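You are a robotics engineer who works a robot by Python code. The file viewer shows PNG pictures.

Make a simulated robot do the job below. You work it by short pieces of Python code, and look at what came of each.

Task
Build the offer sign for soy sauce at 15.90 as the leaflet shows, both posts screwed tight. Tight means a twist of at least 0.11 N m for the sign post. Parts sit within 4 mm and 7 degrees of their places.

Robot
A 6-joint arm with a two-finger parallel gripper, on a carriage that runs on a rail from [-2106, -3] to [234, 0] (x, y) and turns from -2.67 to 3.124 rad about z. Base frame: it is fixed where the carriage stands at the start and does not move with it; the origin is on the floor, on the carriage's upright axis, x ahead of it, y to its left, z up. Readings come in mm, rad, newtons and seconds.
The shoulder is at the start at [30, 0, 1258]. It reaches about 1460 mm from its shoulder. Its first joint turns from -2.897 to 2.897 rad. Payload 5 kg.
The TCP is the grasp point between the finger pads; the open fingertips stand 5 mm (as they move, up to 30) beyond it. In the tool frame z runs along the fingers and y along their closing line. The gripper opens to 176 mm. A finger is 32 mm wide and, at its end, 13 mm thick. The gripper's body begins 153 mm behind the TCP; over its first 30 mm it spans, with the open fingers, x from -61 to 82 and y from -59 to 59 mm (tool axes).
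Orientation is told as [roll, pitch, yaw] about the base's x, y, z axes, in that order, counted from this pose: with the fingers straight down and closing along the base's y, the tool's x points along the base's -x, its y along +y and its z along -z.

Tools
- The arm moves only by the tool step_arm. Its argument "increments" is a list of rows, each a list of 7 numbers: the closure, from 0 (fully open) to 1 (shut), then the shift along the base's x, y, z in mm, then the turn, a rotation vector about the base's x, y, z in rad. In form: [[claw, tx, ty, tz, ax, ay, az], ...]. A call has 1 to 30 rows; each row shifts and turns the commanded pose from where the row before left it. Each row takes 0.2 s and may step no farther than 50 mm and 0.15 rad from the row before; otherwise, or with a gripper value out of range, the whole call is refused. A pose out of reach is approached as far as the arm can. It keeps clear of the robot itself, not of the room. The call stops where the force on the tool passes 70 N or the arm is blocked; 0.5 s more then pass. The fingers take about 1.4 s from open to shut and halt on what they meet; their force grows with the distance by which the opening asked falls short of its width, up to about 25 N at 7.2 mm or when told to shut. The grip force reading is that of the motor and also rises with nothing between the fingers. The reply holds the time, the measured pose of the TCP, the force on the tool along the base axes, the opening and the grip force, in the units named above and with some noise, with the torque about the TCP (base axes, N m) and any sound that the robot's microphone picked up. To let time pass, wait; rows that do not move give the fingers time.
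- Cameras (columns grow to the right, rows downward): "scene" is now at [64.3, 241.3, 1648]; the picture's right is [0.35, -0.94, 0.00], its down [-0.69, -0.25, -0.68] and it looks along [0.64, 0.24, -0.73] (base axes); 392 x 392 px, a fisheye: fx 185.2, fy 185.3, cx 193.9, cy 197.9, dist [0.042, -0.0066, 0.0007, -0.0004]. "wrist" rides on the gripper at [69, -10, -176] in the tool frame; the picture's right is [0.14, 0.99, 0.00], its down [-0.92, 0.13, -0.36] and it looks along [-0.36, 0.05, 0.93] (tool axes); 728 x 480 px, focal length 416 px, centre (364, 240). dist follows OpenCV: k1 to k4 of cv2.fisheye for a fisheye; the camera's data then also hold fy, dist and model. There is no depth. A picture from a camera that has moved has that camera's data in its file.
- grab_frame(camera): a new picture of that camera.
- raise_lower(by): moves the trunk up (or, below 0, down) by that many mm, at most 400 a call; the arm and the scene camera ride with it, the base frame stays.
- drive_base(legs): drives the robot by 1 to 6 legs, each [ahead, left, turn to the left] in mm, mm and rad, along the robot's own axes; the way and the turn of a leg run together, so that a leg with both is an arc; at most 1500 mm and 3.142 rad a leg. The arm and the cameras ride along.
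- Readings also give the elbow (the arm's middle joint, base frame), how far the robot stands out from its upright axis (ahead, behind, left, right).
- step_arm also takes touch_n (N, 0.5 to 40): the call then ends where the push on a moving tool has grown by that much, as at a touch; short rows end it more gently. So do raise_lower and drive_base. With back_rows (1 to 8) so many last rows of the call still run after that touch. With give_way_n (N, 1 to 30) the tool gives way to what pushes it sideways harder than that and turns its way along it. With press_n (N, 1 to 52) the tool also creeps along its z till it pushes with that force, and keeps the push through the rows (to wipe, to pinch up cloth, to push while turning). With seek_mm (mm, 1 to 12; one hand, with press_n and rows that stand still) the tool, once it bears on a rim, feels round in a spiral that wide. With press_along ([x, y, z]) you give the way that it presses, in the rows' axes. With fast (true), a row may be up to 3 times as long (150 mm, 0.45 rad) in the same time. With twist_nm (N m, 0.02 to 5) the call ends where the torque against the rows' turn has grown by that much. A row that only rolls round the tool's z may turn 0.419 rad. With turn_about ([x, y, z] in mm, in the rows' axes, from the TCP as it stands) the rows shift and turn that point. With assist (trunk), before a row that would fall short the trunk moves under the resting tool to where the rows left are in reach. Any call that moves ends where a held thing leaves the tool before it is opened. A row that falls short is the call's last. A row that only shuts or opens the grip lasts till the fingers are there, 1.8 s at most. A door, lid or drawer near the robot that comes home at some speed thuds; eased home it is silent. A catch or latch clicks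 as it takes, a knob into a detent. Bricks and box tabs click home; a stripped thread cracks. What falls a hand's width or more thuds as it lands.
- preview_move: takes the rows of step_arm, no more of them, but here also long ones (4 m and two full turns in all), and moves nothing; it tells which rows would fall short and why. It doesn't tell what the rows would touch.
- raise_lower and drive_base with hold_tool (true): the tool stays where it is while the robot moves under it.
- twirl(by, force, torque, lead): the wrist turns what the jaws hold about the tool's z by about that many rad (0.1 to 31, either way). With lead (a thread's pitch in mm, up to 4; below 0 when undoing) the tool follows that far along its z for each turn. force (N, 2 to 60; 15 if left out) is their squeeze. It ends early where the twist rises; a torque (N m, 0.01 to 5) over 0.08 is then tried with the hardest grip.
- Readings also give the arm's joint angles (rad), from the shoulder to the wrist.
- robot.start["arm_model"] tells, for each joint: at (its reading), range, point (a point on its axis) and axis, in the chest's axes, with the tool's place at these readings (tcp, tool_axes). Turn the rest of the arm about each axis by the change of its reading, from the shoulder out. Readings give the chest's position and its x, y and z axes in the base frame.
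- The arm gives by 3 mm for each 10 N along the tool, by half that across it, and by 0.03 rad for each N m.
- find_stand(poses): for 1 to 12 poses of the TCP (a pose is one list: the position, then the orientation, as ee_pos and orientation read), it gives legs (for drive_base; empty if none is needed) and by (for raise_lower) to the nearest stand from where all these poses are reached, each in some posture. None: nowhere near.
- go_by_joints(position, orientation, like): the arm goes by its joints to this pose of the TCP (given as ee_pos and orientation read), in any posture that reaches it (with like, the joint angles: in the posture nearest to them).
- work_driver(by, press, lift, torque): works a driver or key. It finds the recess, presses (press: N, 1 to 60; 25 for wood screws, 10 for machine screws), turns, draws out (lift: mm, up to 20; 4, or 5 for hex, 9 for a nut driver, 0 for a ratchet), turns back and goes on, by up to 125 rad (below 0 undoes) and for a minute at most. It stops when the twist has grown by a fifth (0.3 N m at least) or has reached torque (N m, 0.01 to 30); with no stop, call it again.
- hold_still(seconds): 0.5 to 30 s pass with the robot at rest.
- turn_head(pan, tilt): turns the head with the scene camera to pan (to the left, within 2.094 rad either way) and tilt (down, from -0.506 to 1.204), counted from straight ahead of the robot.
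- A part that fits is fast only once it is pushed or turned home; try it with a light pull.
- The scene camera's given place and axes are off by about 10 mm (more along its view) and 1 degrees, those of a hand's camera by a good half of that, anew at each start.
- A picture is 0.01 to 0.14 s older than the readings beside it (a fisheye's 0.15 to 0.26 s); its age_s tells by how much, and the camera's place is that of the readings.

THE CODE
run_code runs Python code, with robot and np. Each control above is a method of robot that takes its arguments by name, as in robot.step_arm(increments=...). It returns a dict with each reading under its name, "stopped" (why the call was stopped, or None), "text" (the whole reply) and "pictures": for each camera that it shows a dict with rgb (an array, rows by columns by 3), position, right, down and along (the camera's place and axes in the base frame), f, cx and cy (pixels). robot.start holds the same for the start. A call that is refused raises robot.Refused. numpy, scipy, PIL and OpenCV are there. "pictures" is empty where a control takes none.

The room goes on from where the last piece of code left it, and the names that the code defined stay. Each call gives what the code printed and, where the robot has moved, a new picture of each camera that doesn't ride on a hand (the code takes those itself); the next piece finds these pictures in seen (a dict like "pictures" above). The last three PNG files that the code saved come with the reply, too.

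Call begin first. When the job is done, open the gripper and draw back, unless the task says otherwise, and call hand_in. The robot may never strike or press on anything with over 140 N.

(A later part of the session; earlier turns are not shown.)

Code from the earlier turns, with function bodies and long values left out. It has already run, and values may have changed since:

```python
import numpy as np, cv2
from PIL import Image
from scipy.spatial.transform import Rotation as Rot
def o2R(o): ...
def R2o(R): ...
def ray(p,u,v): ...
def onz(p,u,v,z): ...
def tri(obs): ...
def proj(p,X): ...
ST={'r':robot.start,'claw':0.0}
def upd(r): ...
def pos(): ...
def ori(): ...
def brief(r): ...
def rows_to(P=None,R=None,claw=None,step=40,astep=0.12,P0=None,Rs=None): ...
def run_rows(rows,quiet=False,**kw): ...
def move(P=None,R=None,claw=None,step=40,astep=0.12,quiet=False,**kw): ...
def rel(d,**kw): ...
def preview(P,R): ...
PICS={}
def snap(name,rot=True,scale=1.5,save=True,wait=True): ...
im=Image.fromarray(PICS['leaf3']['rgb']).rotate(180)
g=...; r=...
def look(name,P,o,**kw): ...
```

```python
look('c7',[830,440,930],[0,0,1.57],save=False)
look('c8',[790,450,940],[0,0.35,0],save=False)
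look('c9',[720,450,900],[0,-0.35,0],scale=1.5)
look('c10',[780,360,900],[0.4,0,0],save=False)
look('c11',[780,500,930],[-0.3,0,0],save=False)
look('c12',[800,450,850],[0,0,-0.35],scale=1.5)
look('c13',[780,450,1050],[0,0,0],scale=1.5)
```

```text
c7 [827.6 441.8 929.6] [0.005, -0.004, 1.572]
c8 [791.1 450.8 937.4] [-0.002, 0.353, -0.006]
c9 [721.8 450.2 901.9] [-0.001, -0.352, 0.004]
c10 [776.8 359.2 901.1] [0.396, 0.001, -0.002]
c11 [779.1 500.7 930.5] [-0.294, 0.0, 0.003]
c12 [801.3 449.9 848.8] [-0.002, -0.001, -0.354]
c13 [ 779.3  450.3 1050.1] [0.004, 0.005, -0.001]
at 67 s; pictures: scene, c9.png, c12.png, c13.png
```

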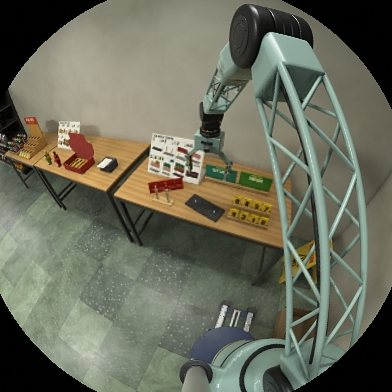

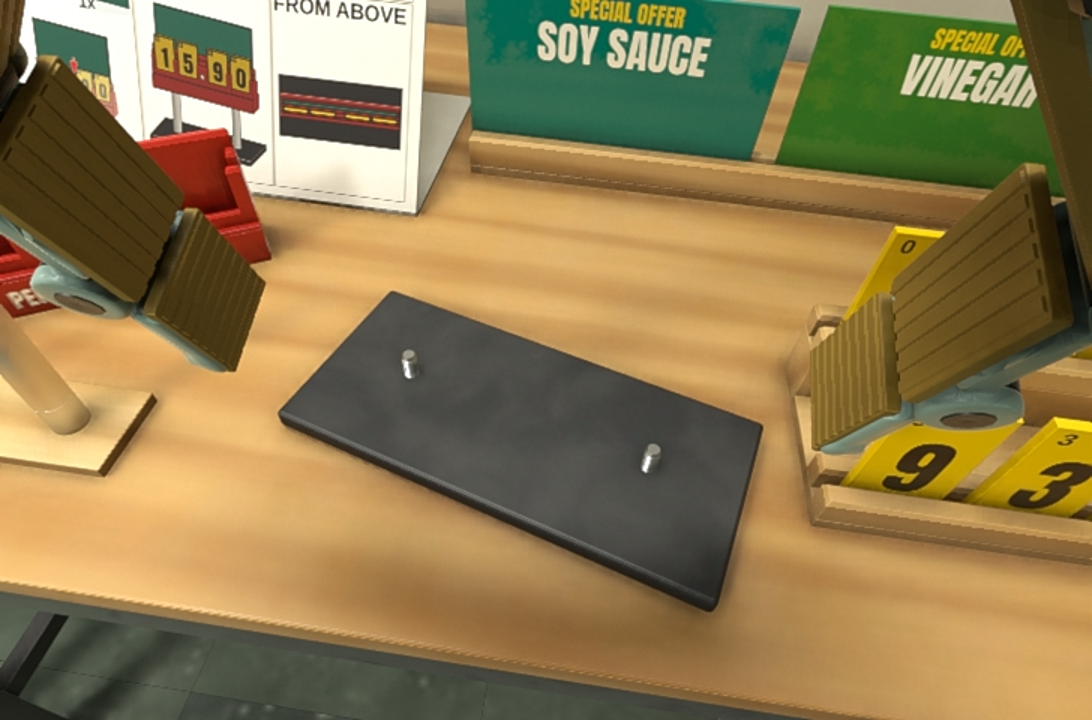

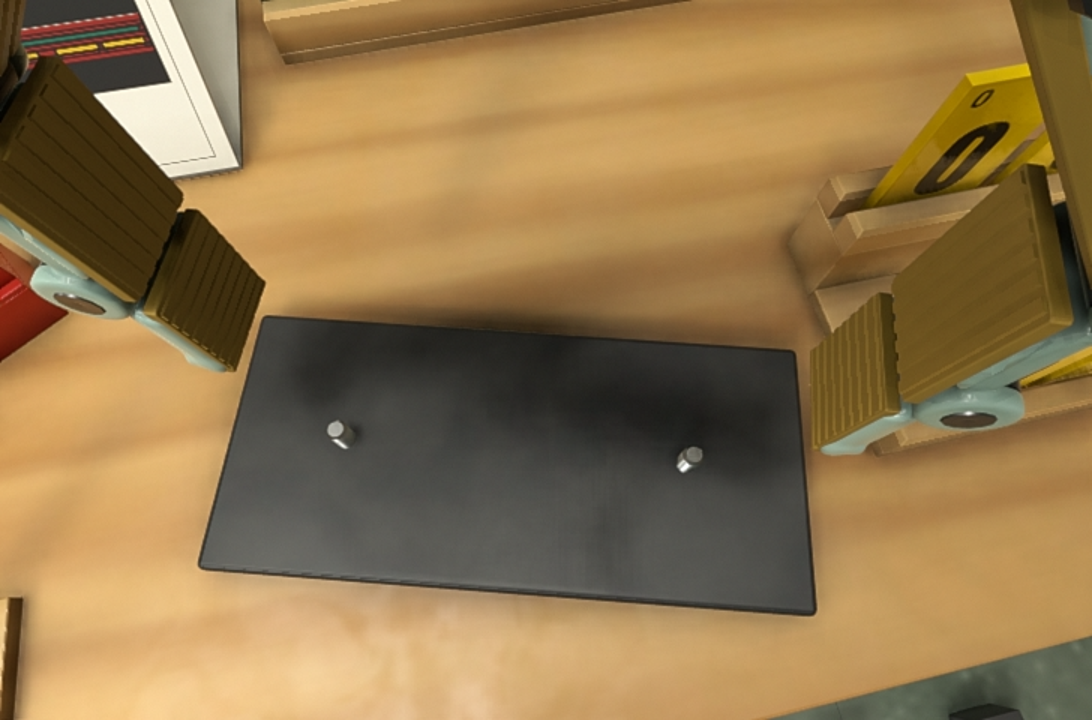

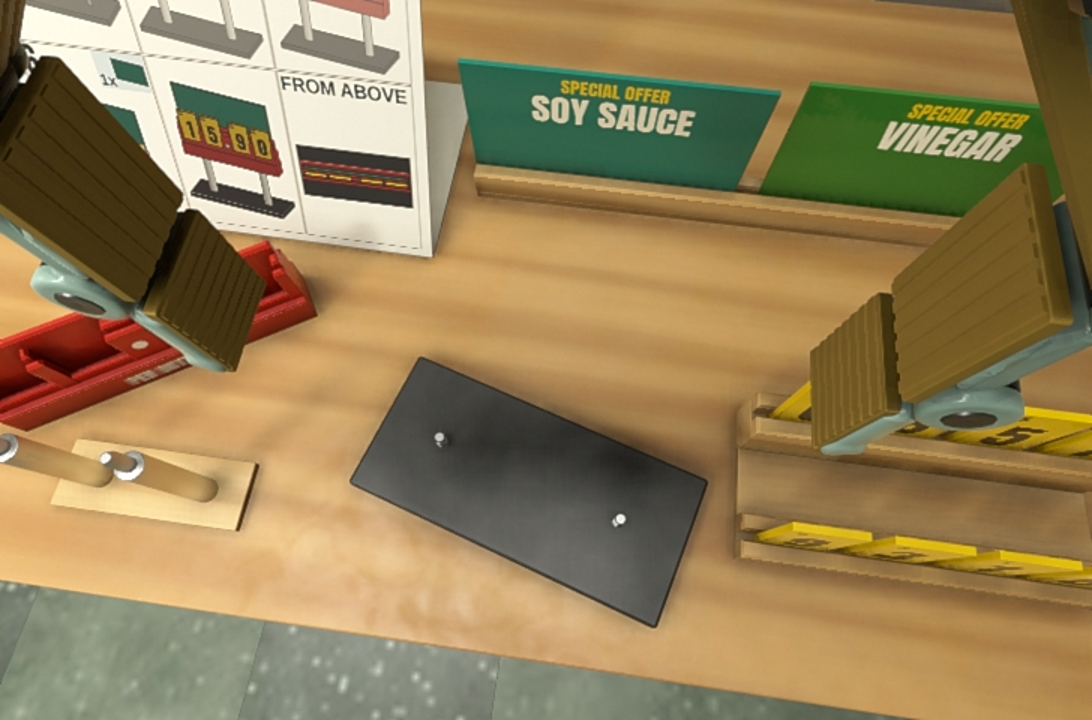

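```python
from scipy.optimize import least_squares
import itertools
names=[f'c{i}' for i in range(14)]+['leaf1','leaf2','leaf3','red1','base1']
# finger mask (raw picture coordinates), from rotated 2x picture polygons
mask=np.full((960,1456),255,np.uint8)
cv2.fillPoly(mask,[np.array([(0,0),(60,0),(110,70),(270,260),(375,370),(330,515),(260,510),(30,420),(0,350)]),np.array([(1330,0),(1456,0),(1456,500),(1380,590),(1150,625),(1060,620),(1060,450),(1170,360),(1340,200)])],0)
FM=cv2.resize(mask,(728,480),interpolation=cv2.INTER_NEAREST)[::-1,::-1].copy()
sift=cv2.SIFT_create(contrastThreshold=0.02)
KP={}
for n in names:
    g=cv2.cvtColor(PICS[n]['rgb'],cv2.COLOR_RGB2GRAY)
    k,d=sift.detectAndCompute(g,FM);KP[n]=(np.array([x.pt for x in k])-0.25+0.5,d)
bf=cv2.BFMatcher()
M=[]
for a,b in itertools.combinations(names,2):
    ms=bf.knnMatch(KP[a][1],KP[b][1],k=2)
    for m,m2 in ms:
        if m.distance<0.7*m2.distance:
            ua,ub=KP[a][0][m.queryIdx],KP[b][0][m.trainIdx]
            if np.linalg.norm(PICS[a]['position']-PICS[b]['position'])<40: continue
            X,e=tri([(PICS[a],*ua),(PICS[b],*ub)])
            if max(e)<8 and -100<X[2]<1100 and (X-PICS[a]['position'])@PICS[a]['along']>120: M.append((a,b,ua,ub,X))
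print(len(M))
from collections import Counter
print(Counter([m[0] for m in M]+[m[1] for m in M]))
def camM(p): return np.stack([p['right'],p['down'],p['along']],1)
idx={n:i for i,n in enumerate(names)}
CP=np.array([PICS[n]['position'] for n in names]);CM=np.array([camM(PICS[n]) for n in names])
ia=np.array([idx[m[0]] for m in M]);ib=np.array([idx[m[1]] for m in M]);UA=np.array([m[2] for m in M]);UB=np.array([m[3] for m in M])
def resid(x):
    dR=Rot.from_rotvec(x[3:6]).as_matrix();f=416.3*(1+x[6])
    C=CP+CM@x[:3];Rm=CM@dR
    def rr(i,U):
        xy=(U-[364,240])/f; xy=xy*(1+x[7]*(xy**2).sum(1,keepdims=True))
        d=np.einsum('nij,nj->ni',Rm[i],np.c_[xy,np.ones(len(U))]);return d/np.linalg.norm(d,axis=1,keepdims=True)
    da,db=rr(ia,UA),rr(ib,UB);B=C[ib]-C[ia];B/=np.linalg.norm(B,axis=1,keepdims=True)
    na=np.cross(B,da);nb=np.cross(B,db)
    return 416*(na*db).sum(1)/np.sqrt((na**2).sum(1)+(nb**2).sum(1))
s=least_squares(resid,np.zeros(8),loss='cauchy',f_scale=0.4,x_scale=[1,1,1,.003,.003,.003,.003,.003])
print(np.round(s.x,4).tolist(),np.median(abs(resid(np.zeros(8)))),np.median(abs(s.fun)))
s2=least_squares(lambda y:resid(np.r_[y,0,0]),np.zeros(6),loss='cauchy',f_scale=0.4,x_scale=[1,1,1,.003,.003,.003])
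print(np.round(s2.x,4).tolist(),np.median(abs(s2.fun)))
for n in names:
    k=(ia==idx[n])|(ib==idx[n]); print(n,k.sum(),round(np.median(abs(s.fun[k])),2),end='; ')
```

```text
4670
Counter({'leaf3': 1005, 'leaf2': 838, 'leaf1': 809, 'c13': 631, 'c5': 572, 'base1': 569, 'c3': 523, 'c7': 474, 'red1': 471, 'c9': 460, 'c0': 455, 'c4': 437, 'c11': 418, 'c6': 387, 'c10': 373, 'c1': 316, 'c2': 276, 'c8': 169, 'c12': 157})
[-7.0272, -2.571, -1.5699, -0.0118, 0.0016, -0.0006, 0.0015, 0.0135] 1.3957660017563698 0.5304690596046079
[-7.1897, -2.83, -2.5092, -0.0118, 0.0023, -0.0007] 0.5613585462155638
c0 455 0.62; c1 316 0.65; c2 276 1.21; c3 523 0.65; c4 437 0.41; c5 572 0.31; c6 387 0.21; c7 474 0.43; c8 169 0.94; c9 460 1.06; c10 373 0.62; c11 418 0.97; c12 157 1.07; c13 631 0.54; leaf1 809 0.52; leaf2 838 0.4; leaf3 1005 0.47; red1 471 0.4; base1 569 1.16;
at 67 s; pictures: none, as the robot has not moved
```

```python
from scipy.ndimage import map_coordinates
from scipy.spatial import ConvexHull
CAL=np.r_[s2.x,0,0]
def cal(p,x=None):
    x=CAL if x is None else x
    Mx=camM(p);q=dict(p);q['position']=p['position']+Mx@x[:3];Rm=Mx@Rot.from_rotvec(x[3:6]).as_matrix()
    q['right'],q['down'],q['along']=Rm.T;q['f']=416.3*(1+x[6]);q['k']=x[7];return q
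def projN(q,X):
    d=(np.atleast_2d(X)-q['position'])@camM(q);xy=d[:,:2]/d[:,2:]
    xy=xy*(1-q.get('k',0)*(xy**2).sum(1,keepdims=True))
    return xy*q['f']+[364,240]
def U(u,v,sc): return (728-u/sc,480-v/sc)   # from rotated, scaled picture to raw continuous coordinates
def T(*obs,sc=1.5): return tri([(cal(PICS[n]),*U(u,v,sc)) for n,u,v in obs])
print(T(('c2',568,471),('c4',528,274),('c6',675,418),('c9',408,355),('c12',336,428),('c13',439,437)))
print(T(('c2',663,254),('c4',412,498),('c6',442,330),('c9',653,449),('c12',694,454),('c13',621,518)))
cs=[T(('c2',437,521),('c4',641,256),('c6',728,551),('c9',391,291),('c12',263,316))[0],T(('c2',609,179),('c4',470,640),('c6',332,392),('c9',763,426),('c12',795,350))[0],T(('c2',768,237),('c4',284,547),('c6',413,243),('c12',816,614))[0],T(('c2',628,611),('c4',485,198),('c6',776,373),('c12',198,568))[0]]
print(np.array(cs))
```

```text
(array([810.31, 525.34, 790.45]), [1.34, 1.15, 1.77, 1.43, 1.35, 0.77])
(array([771.39, 391.09, 790.55]), [1.42, 0.53, 1.71, 1.91, 1.13, 0.93])
[[875.36 557.35 773.34]
 [809.12 329.07 772.85]
 [706.14 358.98 774.13]
 [771.94 586.43 773.18]]
at 67 s; pictures: none, as the robot has not moved
```

```python
def box_pts(b):
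    cx,cy,yaw,L,W,zt_,th=b
    ex=np.array([np.cos(yaw),np.sin(yaw),0]);ey=np.array([-np.sin(yaw),np.cos(yaw),0])
    return np.array([[cx,cy,z]+sx*W/2*ex+sy*L/2*ey for z in (zt_,zt_-th) for sx,sy in((1,1),(1,-1),(-1,-1),(-1,1))])
def edges_find(n,b,x,rng=6):
    p=PICS[n];q=cal(p,x);P=box_pts(b);uv=projN(q,P);h=ConvexHull(uv).vertices;out=[]
    img=p['rgb'].astype(float);ch=img[...,0]
    c=uv.mean(0)
    for i,j in zip(h,np.roll(h,-1)):
        a,e=uv[i],uv[j];l=np.linalg.norm(e-a)
        if l<25: continue
        t=(e-a)/l;nr=np.array([t[1],-t[0]]);nr*=np.sign(nr@((a+e)/2-c))
        for s_ in np.arange(8,l-8,5):
            m=a+t*s_;ss=np.arange(-rng,rng+.01,0.25);pts=m+ss[:,None]*nr
            if pts.min()<2 or pts[:,0].max()>725 or pts[:,1].max()>477: continue
            if FM[int(m[1]),int(m[0])]==0: continue
            v=map_coordinates(ch,[pts[:,1]-.5,pts[:,0]-.5],order=1);g=np.gradient(v);k=np.argmax(g)
            if k<5 or k>len(ss)-6 or v[-1]-v[0]<40: continue
            w=np.clip(g[k-5:k+6],0,None)**2;out.append((i,j,m+nr*(w@ss[k-5:k+6]/w.sum())))
    return out
cn=[f'c{i}' for i in range(14)]+['base1']
b=np.array([790.7,458,-0.282,238,107,775,8.]);x=CAL.copy()
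def eres(n,E,b,x):
    q=cal(PICS[n],x);k=q['k'];q['k']=0;uv=projN(q,box_pts(b))
    I=np.array([e[0] for e in E]);J=np.array([e[1] for e in E]);m=np.array([e[2] for e in E])
    xy=(m-[364,240])/q['f'];m=xy*(1+k*(xy**2).sum(1,keepdims=True))*q['f']+[364,240]
    t=uv[J]-uv[I];t/=np.linalg.norm(t,axis=1,keepdims=True);d=m-uv[I]
    return t[:,0]*d[:,1]-t[:,1]*d[:,0]
for it in range(3):
    E={n:edges_find(n,b,x,rng=8 if it==0 else 5) for n in cn}
    f=lambda y:np.concatenate([eres(n,E[n],y[:7],np.r_[y[7:],0,0]) for n in cn])
    s3=least_squares(f,np.r_[b,x[:6]],loss='soft_l1',f_scale=0.7,x_scale=[1,1,.003,1,1,1,1,1,1,1,.003,.003,.003]);b=s3.x[:7];x=np.r_[s3.x[7:],0,0]
    print(np.round(s3.x,4).tolist(),np.sqrt(np.mean(s3.fun**2)))
for n in cn:
    # per-view shift of the box
    g=least_squares(lambda y:eres(n,E[n],b+[y[0],y[1],y[3],0,0,y[2],0],x),np.zeros(4),loss='soft_l1',f_scale=.5)
    print(n,len(E[n]),round(np.std(eres(n,E[n],b,x)),2),g.x[:3],round(g.x[3],4),round(np.std(g.fun),2))
```

```text
[790.1963, 457.8861, -0.2966, 241.4773, 110.3244, 773.3842, 8.2354, -6.3633, 0.2485, -6.7934, -0.0043, -0.0019, 0.0101] 0.8011906242727097
[790.1635, 457.9146, -0.2973, 241.4894, 110.2903, 773.4263, 8.2997, -6.3197, 0.1525, -6.8419, -0.0045, -0.002, 0.0107] 0.7889163386618002
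[790.1681, 457.9188, -0.2974, 241.4796, 110.2876, 773.4289, 8.306, -6.2964, 0.1529, -6.83, -0.0045, -0.0021, 0.0108] 0.7936627751516142
c0 153 1.23 [ 0.72 -1.41 -0.84] 0.0017 0.08
c1 152 0.25 [ 0.14  0.31 -0.51] -0.0003 0.08
c2 144 0.48 [0.48 0.59 0.42] 0.0002 0.07
c3 136 0.17 [-0.11 -0.2  -0.12] 0.0006 0.08
c4 124 0.67 [0.67 0.56 0.68] 0.0006 0.06
c5 146 0.54 [0.14 0.21 1.16] -0.0006 0.46
c6 100 0.35 [ 0.02 -0.46 -0.22] 0.001 0.11
c7 129 0.33 [-0.13  0.24  0.42] 0.0014 0.07
c8 126 0.54 [ 0.25 -0.6  -0.45] 0.0009 0.07
c9 153 1.16 [ 0.5   1.71 -0.26] -0.0009 0.19
c10 133 0.93 [-0.86  0.34 -0.35] 0.0031 0.09
c11 154 0.91 [ 0.9  -0.53 -0.31] 0.0011 0.09
c12 167 0.12 [-0.08  0.02  0.26] 0.0008 0.1
c13 117 0.5 [ 0.08  0.82 -1.91] 0.001 0.08
base1 152 1.47 [-1.21 -1.49 -0.89] 0.0012 0.07
at 67 s; pictures: none, as the robot has not moved
```

```python
def dev(p,d):
    # move the whole hand by d (shift, turn about the TCP)
    q=dict(p);Rd=Rot.from_rotvec(d[3:6]).as_matrix();t=p['tcp']
    q['position']=t+d[:3]+Rd@(p['position']-t)
    for k in('right','down','along'): q[k]=Rd@p[k]
    q['tcp']=t+d[:3];q['R']=Rd@p['R']
    return q
def eres2(q,E,b):
    q=dict(q);k=q['k'];q['k']=0;uv=projN(q,box_pts(b))
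    I,J,m=E
    xy=(m-[364,240])/q['f'];m=xy*(1+k*(xy**2).sum(1,keepdims=True))*q['f']+[364,240]
    t=uv[J]-uv[I];t/=np.linalg.norm(t,axis=1,keepdims=True);d=m-uv[I]
    return t[:,0]*d[:,1]-t[:,1]*d[:,0]
EA={n:(np.array([e[0] for e in E[n]]),np.array([e[1] for e in E[n]]),np.array([e[2] for e in E[n]])) for n in cn}
SIG=np.array([.6,.6,.6,.003,.003,.003])
def full(y,free=True):
    b=y[:7];x=y[7:15].copy();D=y[15:].reshape(-1,6)
    if not free: x[6:]=0
    Q=[cal(dev(PICS[n],D[i]),x) for i,n in enumerate(names)]
    r1=np.concatenate([eres2(Q[idx[n]],EA[n],b) for n in cn])/0.3
    C=np.array([q['position'] for q in Q]);Rm=np.array([camM(q) for q in Q]);f=Q[0]['f']
    def rr(i,U):
        xy=(U-[364,240])/f; xy=xy*(1+x[7]*(xy**2).sum(1,keepdims=True))
        d=np.einsum('nij,nj->ni',Rm[i],np.c_[xy,np.ones(len(U))]);return d/np.linalg.norm(d,axis=1,keepdims=True)
    da,db=rr(ia,UA),rr(ib,UB);B=C[ib]-C[ia];B/=np.linalg.norm(B,axis=1,keepdims=True)
    na=np.cross(B,da);nb=np.cross(B,db)
    r2=416*(na*db).sum(1)/np.sqrt((na**2).sum(1)+(nb**2).sum(1))/0.4
    rob=lambda r:np.sign(r)*np.sqrt(np.log1p(r**2))
    return np.r_[rob(r1),rob(r2),(D/SIG).ravel(),y[13:15]/0.02]
y0=np.r_[b,x,np.zeros(6*len(names))]
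xs=np.r_[1,1,.003,1,1,1,1,1,1,1,.003,.003,.003,.003,.003,np.tile(SIG,len(names))]
for free in (True,False):
    s4=least_squares(lambda y:full(y,free),y0,x_scale=xs,max_nfev=25)
    print(np.round(s4.x[:7],4).tolist(),np.round(s4.x[7:15],4).tolist(),s4.cost)
    cov=np.linalg.inv(s4.jac.T@s4.jac);print(np.round(np.sqrt(np.diag(cov))[:15],4).tolist())
    if free: sfree=s4
D=s4.x[15:].reshape(-1,6);print(D*[1,1,1,1000,1000,1000])
```

```text
[790.4459, 457.6689, -0.286, 239.4255, 109.3914, 773.9277, 8.1163] [-6.4441, 0.5521, -4.5036, -0.004, -0.0005, 0.0003, 0.0003, -0.0002] 2265.4066246531866
[0.2029, 0.1973, 0.0013, 0.3061, 0.1423, 0.7065, 0.1578, 0.2708, 0.3412, 0.6924, 0.0008, 0.0009, 0.0013, 0.0011, 0.0008]
[790.4484, 457.6699, -0.286, 239.4311, 109.394, 773.92, 8.1036] [-6.4388, 0.5544, -4.4104, -0.004, -0.0005, 0.0003, -0.0, -0.0] 2265.434168536314
[0.2026, 0.197, 0.0013, 0.2999, 0.1392, 0.7044, 0.1475, 0.2695, 0.3402, 0.5879, 0.0008, 0.0009, 0.0013, 0.02, 0.02]
[[-0.33  1.5   0.64 -0.38  2.11 -1.16]
 [-0.47  0.28  0.14 -0.32  0.8   1.15]
 [-0.78 -0.41 -0.8  -0.45  1.52  0.9 ]
 [ 0.2   0.09  0.13  0.69 -0.47  0.23]
 [-0.55 -0.54 -0.76  0.1  -0.16  0.21]
 [ 0.06 -0.15 -1.21 -1.16 -0.6   0.83]
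 [ 0.08  0.47  0.07 -0.11 -1.2  -0.89]
 [ 0.09 -0.51 -0.56  0.51  0.48 -0.77]
 [-0.13  0.14  0.23 -0.92 -0.25 -0.18]
 [-0.3  -1.45  0.4  -1.85 -0.61 -0.07]
 [ 1.16 -0.02  0.5   0.58  0.61 -1.44]
 [-0.39  0.32  0.08  0.17  2.49 -0.42]
 [-0.01  0.07  0.26  1.06  0.26  0.1 ]
 [ 0.34 -0.59  0.85  0.06  1.33 -0.6 ]
 [-0.   -0.33  0.61  0.24 -3.44  0.33]
 [ 1.17 -0.1  -1.14  0.26 -1.33  0.88]
 [-0.95 -0.42  0.2   0.2  -1.5  -0.21]
 [-0.47  0.5  -0.21 -0.27 -0.39  1.07]
 [ 1.27  1.18  0.58  1.68  0.02 -0.3 ]]
at 67 s; pictures: none, as the robot has not moved
```

```python
CAL=np.r_[s4.x[7:13],0,0];BASE=s4.x[:7].copy()
for i,n in enumerate(names): PICS[n]['dev']=D[i]
def Q(n):
    p=PICS[n]; return cal(dev(p,p['dev']) if 'dev' in p else p)
def T(*obs,sc=1.5): return tri([(Q(n),*U(u,v,sc)) for n,u,v in obs])
print(T(('c2',568,471),('c4',528,274),('c6',675,418),('c9',408,355),('c12',336,428),('c13',439,437)))
print(T(('c2',663,254),('c4',412,498),('c6',442,330),('c9',653,449),('c12',694,454),('c13',621,518)))
print(T(('red1',596,645),('c13',105,459),sc=2))
print(tri([(Q('red1'),*U(855,682,2)),(Q('c13'),*U(105,459,1.5))]))
look('p1',[760,700,960],[0,-0.5,0],scale=2)
look('p2',[850,740,930],[0,0,0.5],scale=2)
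look('p3',[800,690,940],[0,0,1.57],scale=2)
```

```text
(array([810.25, 524.9 , 792.  ]), [0.35, 0.81, 0.53, 0.66, 0.72, 0.28])
(array([771.05, 390.52, 791.94]), [0.57, 0.74, 0.46, 0.58, 0.01, 0.43])
(array([793.18, 771.88, 842.58]), [35.2, 35.2])
(array([751.98, 691.34, 880.88]), [0.11, 0.11])
p1 [760.2 700.  958.8] [-0.006, -0.503, 0.006]
p2 [851.9 740.2 930.1] [0.001, 0.002, 0.499]
p3 [797.7 689.5 940.3] [-0.001, -0.004, 1.568]
at 76 s; pictures: scene, p1.png, p2.png, p3.png
```

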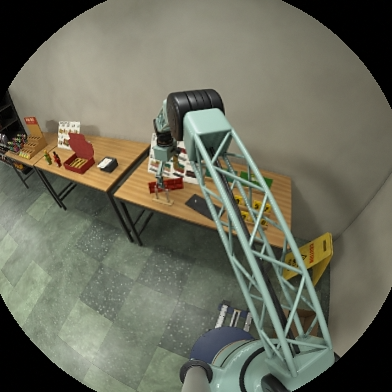

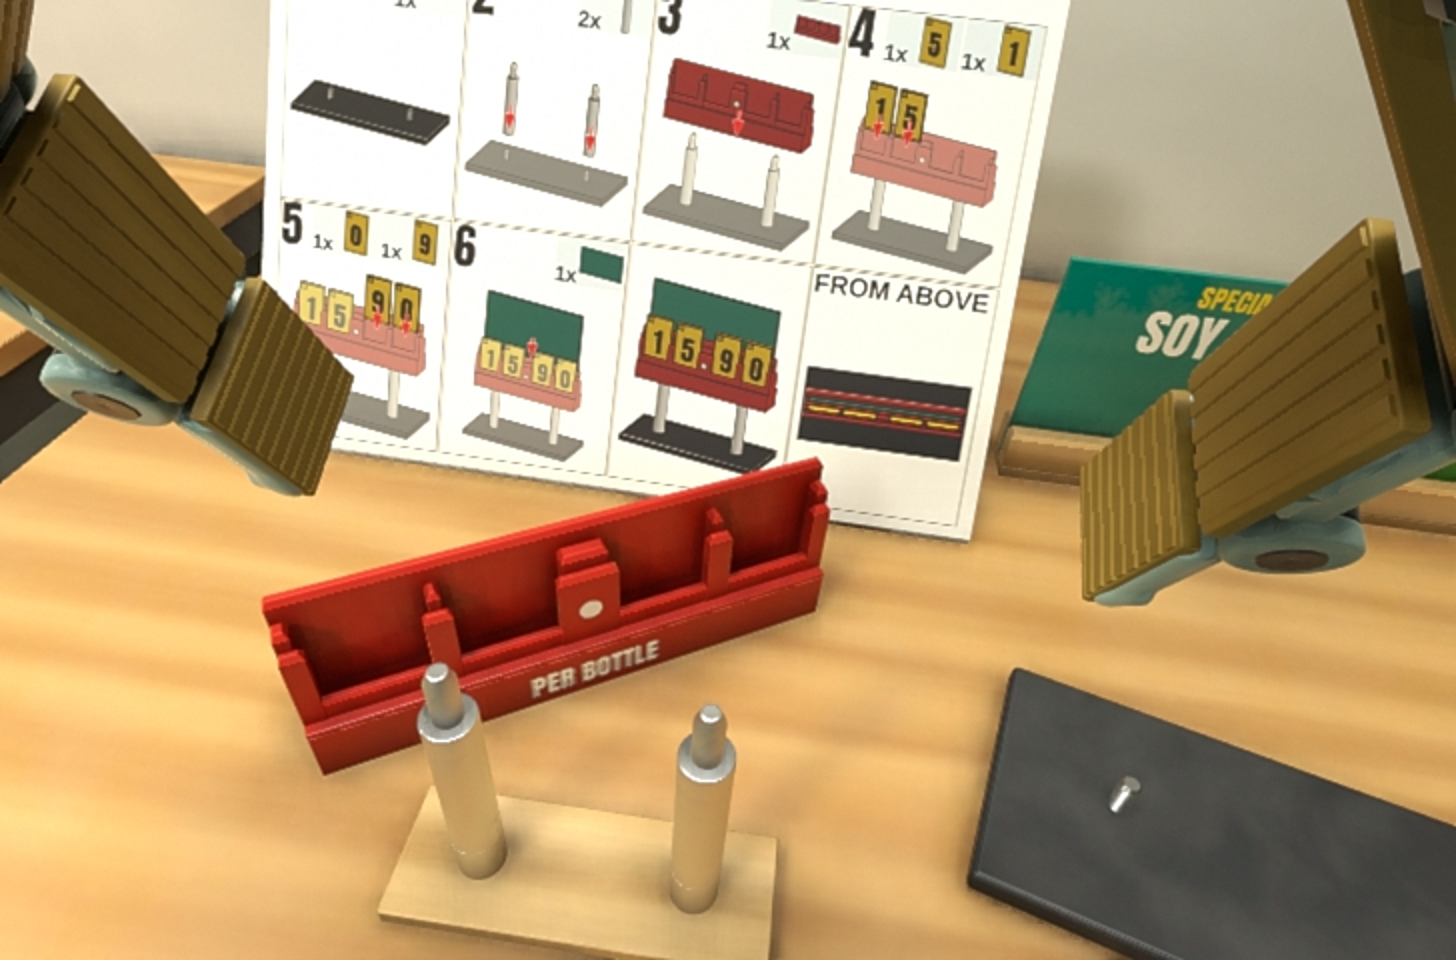

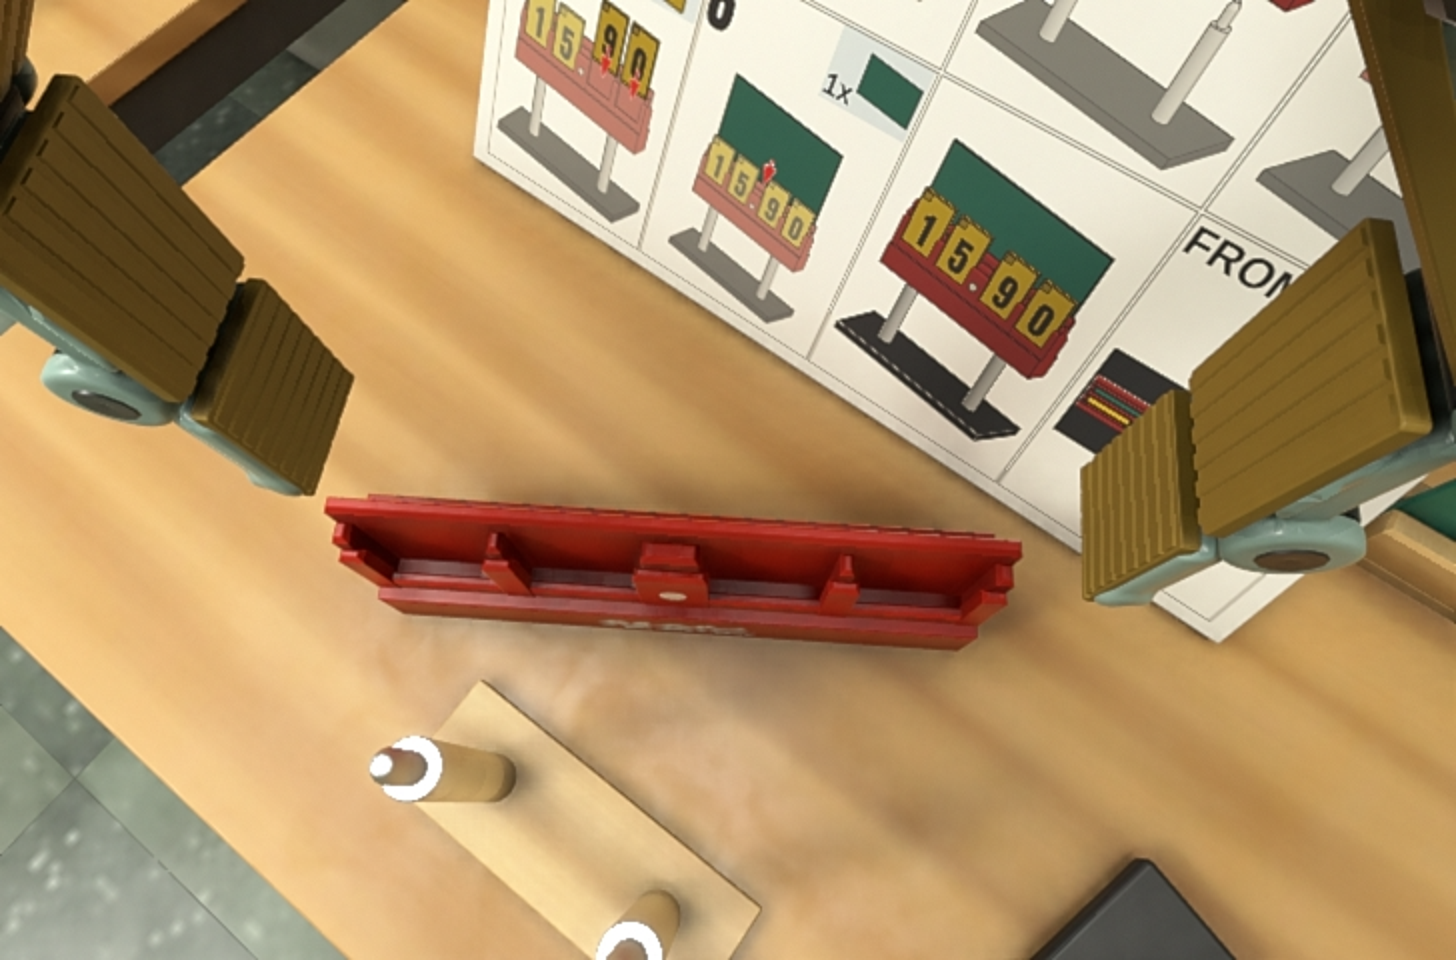

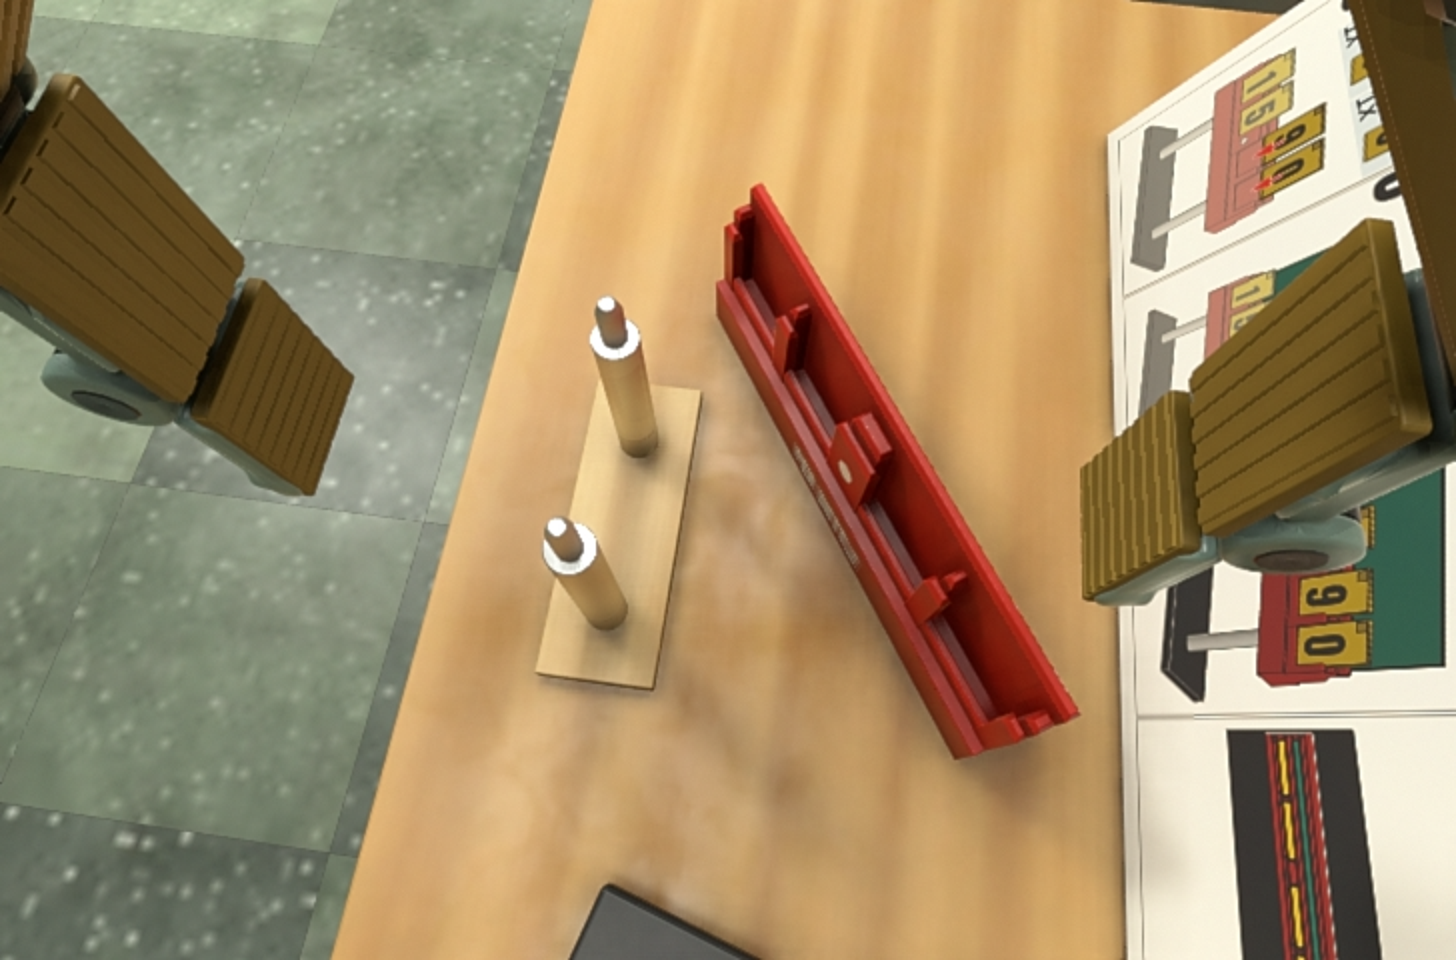

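```python
print('postL top',T(('p1',438,671),('p2',380,767),('p3',607,304),('red1',596,645),sc=2))
print('postR top',T(('p1',711,712),('p3',557,526),('red1',855,682),sc=2))
print('postL shoulder',T(('p1',447,719),('p2',411,769),('p3',615,338),('red1',606,658),sc=2))
print('postR shoulder',T(('p1',706,757),('p3',570,548),('red1',846,690),sc=2))
print('holder',T(('p1',381,917),('red1',557,742),sc=2),T(('p1',777,838),('red1',890,668),('p3',653,688),('p2',760,909),sc=2))
print('rail top L front',T(('p1',266,608),('p2',326,511),('p3',751,191),('red1',405,524),sc=2))
print('rail top L back',T(('p1',263,597),('p2',328,497),('p3',762,184),('red1',401,515),sc=2))
print('rail top R back',T(('p1',817,457),('p2',1021,543),('p3',1080,713),('red1',945,290),sc=2))
print('rail bottom L front',T(('p1',326,773),('red1',482,613),('p2',402,613),sc=2))
print('rail bottom R front',T(('p1',816,608),('red1',926,420),('p2',957,650),sc=2))
print('dot',T(('p1',591,609),('red1',707,468),('p2',672,596),('p3',845,472),sc=2))
look('p4',[875,730,930],[0,0,2.07],scale=2)
look('p5',[900,760,900],[0,0,0.5],scale=2)
```

```text
postL top (array([752.65, 771.27, 882.86]), [0.24, 0.34, 0.3, 0.38])
postR top (array([752.2 , 691.71, 883.29]), [0.25, 0.45, 0.48])
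postL shoulder (array([752.44, 771.78, 859.55]), [0.14, 0.73, 0.7, 0.51])
postR shoulder (array([752.28, 691.7 , 860.54]), [0.12, 0.35, 0.27])
holder (array([727.31, 800.38, 767.52]), [0.62, 0.62]) (array([777.36, 662.29, 770.31]), [0.23, 0.57, 0.11, 0.47])
rail top L front (array([792.42, 856.05, 847.31]), [0.28, 0.87, 0.66, 0.43])
rail top L back (array([796.13, 858.73, 848.29]), [0.27, 1.07, 0.46, 1.19])
rail top R back (array([920.97, 663.21, 848.57]), [0.52, 0.89, 0.5, 1.16])
rail bottom L front (array([778.19, 847.34, 764.4 ]), [0.52, 0.55, 0.75])
rail bottom R front (array([902.51, 651.86, 766.31]), [0.59, 1.51, 0.96])
dot (array([844.24, 752.  , 810.5 ]), [0.17, 0.65, 0.71, 0.29])
p4 [875.8 729.7 930.6] [-0.005, 0.001, 2.074]
p5 [879.8 737.4 922.5] [-0.005, 0.0, 1.644]
at 82 s; pictures: scene, p4.png, p5.png
```

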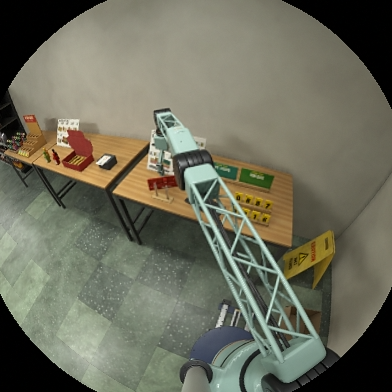

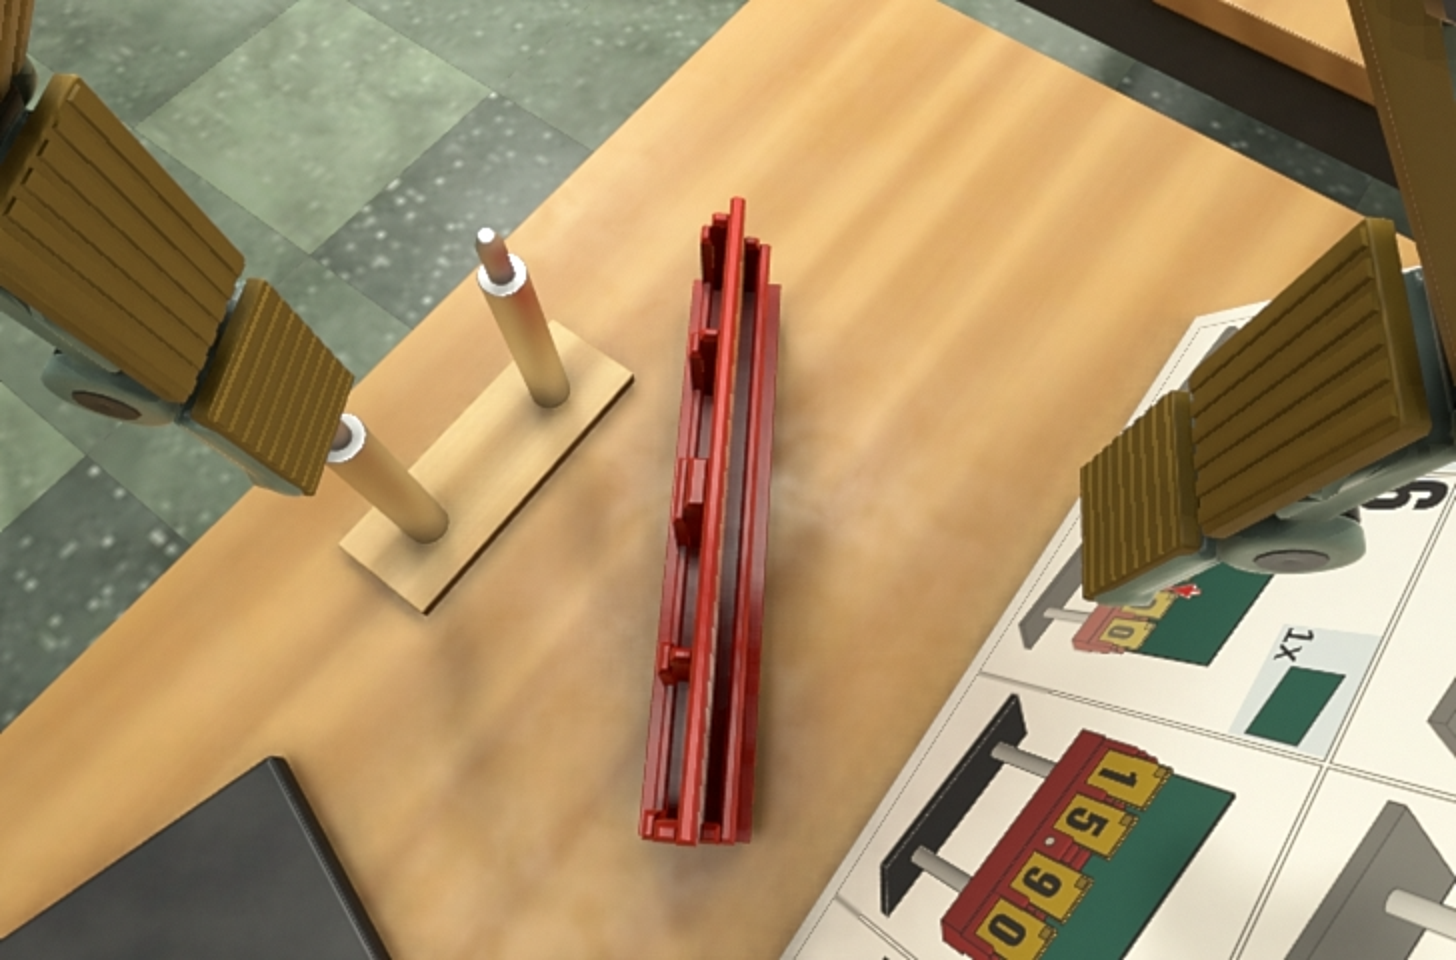

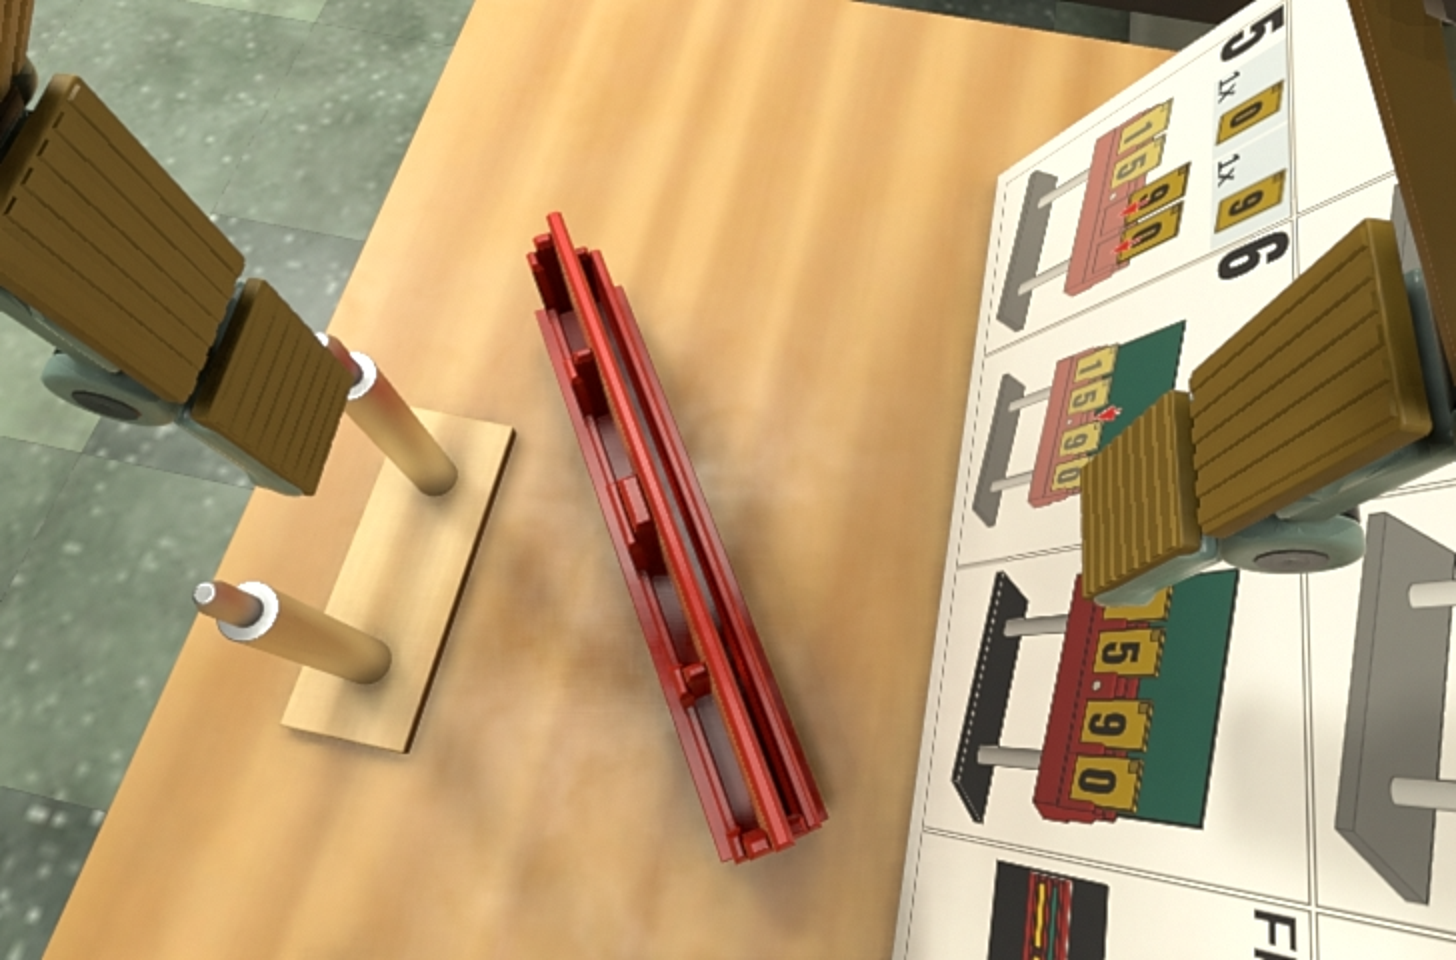

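```python
r=upd(robot.hold_still(seconds=0.5));print(r['text'])
preview([900,760,900],[0,0,0.5])
print({k:v for k,v in seen['scene'].items() if k!='rgb'})
Image.fromarray(seen['scene']['rgb']).resize((1176,1176),Image.BICUBIC).save('s.png')
```

```text
time_s: 82.3
ee_pos: [879.8, 737.4, 922.5]
orientation: [-0.005, 0.0, 1.644]
contact_force: [0.3, 1.6, 0.5]
mean force: [-0.1, 0.11, -0.12]
torque: [-0.02, -0.01, -0.03]
gripper_width: 176.1
grip_force: 0.0
joint angles: [-0.714, 1.471, 0.0, 0.18, -0.002, 1.485, -0.93]
elbow: [521.5, 426.6, 1247.6]
trunk travel left (down, up): [-196.0, 154.0]
robot x, y, heading: [0.3, -2.2, -0.003]
stands out: [1000.0, 2336.0, 798.0, 247.0]
chest position: [-0.5, -1.2, 1228.2]
chest axes: [[1.0, 0.0, 0.0], [0.0, 1.0, 0.0], [0.0, 0.0, 1.0]]
head pan, tilt: [0.356, 0.822]
would fall short: row 1, 2, 3, 4 (row 1: the arm is stretched; short by 9.0 mm and 0.244 rad; no clear posture reaches the last pose from here; it does with the tool turned by [0.506, -0.14, 0.0] rad about the base axes; with assist the robot looks for a place from which the rows are in reach)
{'position': array([  64.3,  241.3, 1618.7]), 'right': array([ 0.35, -0.94,  0.  ]), 'down': array([-0.69, -0.25, -0.68]), 'along': array([ 0.64,  0.24, -0.73]), 'f': 185.2, 'cx': 193.9, 'cy': 197.9, 'fy': 185.3, 'dist': array([ 0.04, -0.01,  0.  , -0.  ]), 'model': 'fisheye', 'age_s': 0.19}
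at 82 s; pictures: scene, s.png
```

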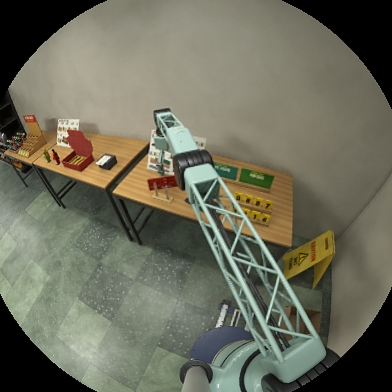

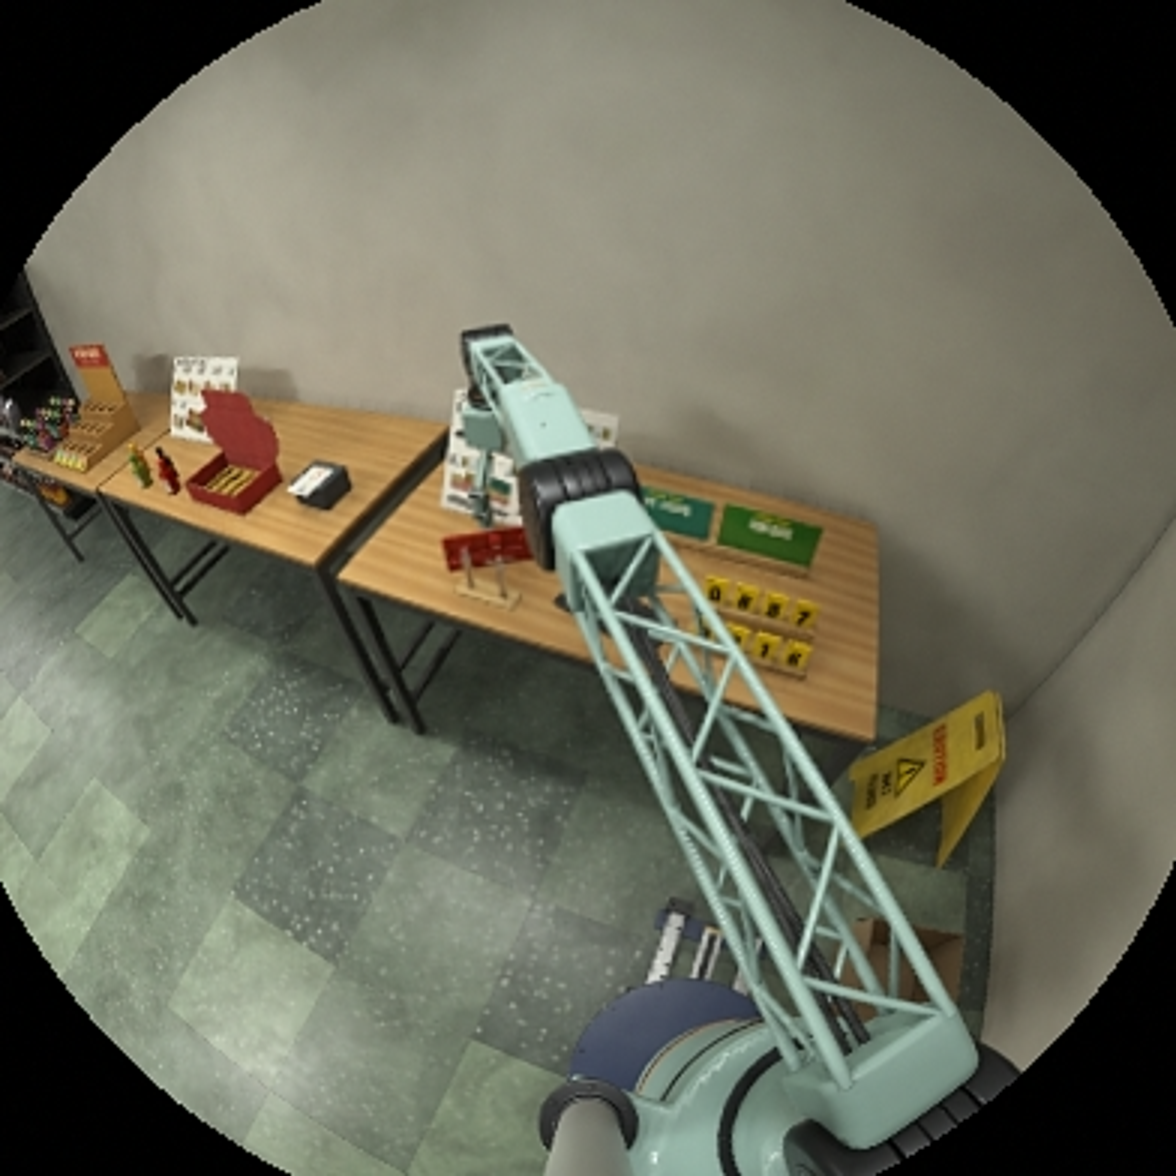

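```python
def move(P=None,R=None,claw=None,step=40,astep=0.12,quiet=False,**kw):
    if R is not None and np.shape(R)==(3,): R=o2R(R)
    r=run_rows(rows_to(P,R,claw,step,astep),quiet=quiet,**kw)
    if not kw and P is not None and np.linalg.norm(pos()-P)>8:
        brief(r); raise RuntimeError('fell short')
    return r
move([800,660,960],[0,0,1.2])
move([620,450,1000],[0,0,0])
r=upd(robot.drive_base(legs=[[200,0,0]]));print(r['text'])
```

```text
t 84.0 pos [799.1, 659.5, 959.5] ori [-0.004, -0.004, 1.197] F [0.4, 0.4, 0.8] T [-0.04, 0.01, 0.01] w 176.1 g 0.0 stop None
   >> joints allow a turn about the tool's z of: [3.491, -2.443]
t 86.6 pos [622.4, 449.5, 998.6] ori [0.007, 0.002, 0.001] F [0.6, -0.7, -0.8] T [-0.03, 0.08, 0.0] w 176.1 g 0.0 stop None
   >> joints allow a turn about the tool's z of: [2.269, -3.665]
time_s: 88.4
ee_pos: [821.5, 449.8, 998.2]
orientation: [0.001, 0.005, 0.001]
contact_force: [-0.8, -0.8, 0.5]
torque: [0.02, 0.01, 0.0]
gripper_width: 176.1
grip_force: 0.0
joint angles: [-0.648, 0.709, 0.0, 1.876, 0.009, 0.559, 0.639]
elbow: [593.8, 274.3, 1705.8]
trunk travel left (down, up): [-211.0, 139.0]
robot x, y, heading: [198.3, 1.6, 0.0]
stands out: [696.0, 2535.0, 570.0, 247.0]
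chest position: [197.5, -0.1, 1245.3]
chest axes: [[1.0, -0.0001, -0.0001], [0.0001, 1.0, 0.0], [0.0001, 0.0, 1.0]]
head pan, tilt: [0.356, 0.822]
at 88 s; pictures: scene
```

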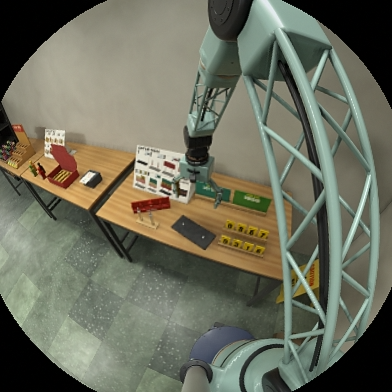

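```python
def fit_base(n,b0=None,verbose=True):
    b=(BASE if b0 is None else b0).copy();q=cal(PICS[n])
    for rng in (9,5,4):
        E_=edges_find(n,b,CAL,rng);EA_=(np.array([e[0] for e in E_]),np.array([e[1] for e in E_]),np.array([e[2] for e in E_]))
        g=least_squares(lambda y:np.r_[eres2(q,EA_,b+[y[0],y[1],y[3],0,0,y[2],0]),(b[5]+y[2]-BASE[5])*0.5],np.zeros(4),loss='cauchy',f_scale=.4,x_scale=[1,1,1,.005])
        y=g.x;b=b+[y[0],y[1],y[3],0,0,y[2],0]
    if verbose: print(n,'n',len(E_),'d',(b-BASE)[[0,1,5]],'dyaw %.4f'%(b[2]-BASE[2]),'res %.2f'%np.median(abs(g.fun)))
    return b
look('d0',[790,450,920],[0,0,-0.286],save=False);fit_base('d0')
look('d1',[800,480,900],[0,0,-1.0],save=False);fit_base('d1')
look('d2',[800,430,900],[0,0,0.5],save=False);fit_base('d2')
look('t1',[790,150,930],[0,-0.3,0],scale=2)
look('t2',[830,170,930],[0,0,-1.57],scale=2)
look('k1',[960,400,980],[0,-0.2,0],scale=2)
```

```text
d0 [789.1 449.4 921.6] [0.002, -0.001, -0.286]
d0 n 157 d [1.4 0.6 0.7] dyaw -0.0012 res 0.07
d1 [800.3 479.2 899.5] [-0.001, 0.002, -1.001]
d1 n 164 d [ 1.08  0.81 -0.02] dyaw -0.0018 res 0.05
d2 [801.  430.6 898.2] [0.005, -0.005, 0.503]
d2 n 156 d [ 0.49 -0.46 -0.05] dyaw 0.0017 res 0.05
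t 101.4 pos [791.7, 161.8, 932.5] ori [-0.028, -0.275, 0.022] F [0.9, -0.3, 0.1] T [-0.01, 0.01, -0.01] w 175.9 g 0.0 stop None
   >> out of reach, approached as far as the arm can: row 8 (row 8: joint 6 at its end (1 is at the shoulder); short by 13.0 mm and 0.035 rad)
   >> joints allow a turn about the tool's z of: [0.0, -5.934]
Traceback (most recent call last):
  File "code17", line 13, in <module>
    look('t1',[790,150,930],[0,-0.3,0],scale=2)
    ~~~~^^^^^^^^^^^^^^^^^^^^^^^^^^^^^^^^^^^^^^^
  File "code7", line 3, in look
    move(P,o,quiet=True); upd(robot.hold_still(seconds=0.7)); p=snap(name,**kw); print(name,pos(),ST['r']['orientation']); return p
    ~~~~^^^^^^^^^^^^^^^^
  File "code16", line 6, in move
    brief(r); raise RuntimeError('fell short')
              ^^^^^^^^^^^^^^^^^^^^^^^^^^^^^^^^
RuntimeError: fell short
at 101 s; pictures: scene
```

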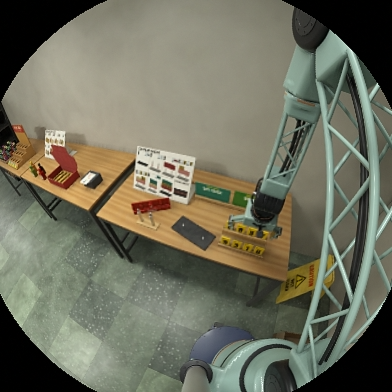

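```python
print(ST['r']['joint angles'])
snap('t1',scale=2)
preview([800,170,950],[0,0,0])
```

```text
[-0.346, 0.695, 0.0, 2.435, -2.7, 0.265, 3.026]
would fall short: row 1 (row 1: the arm can't take that pose from this posture; short by 12.0 mm and 0.157 rad; another posture of the arm reaches the last pose; with assist the robot looks for a place from which the rows are in reach)
at 102 s; pictures: scene, t1.png
```

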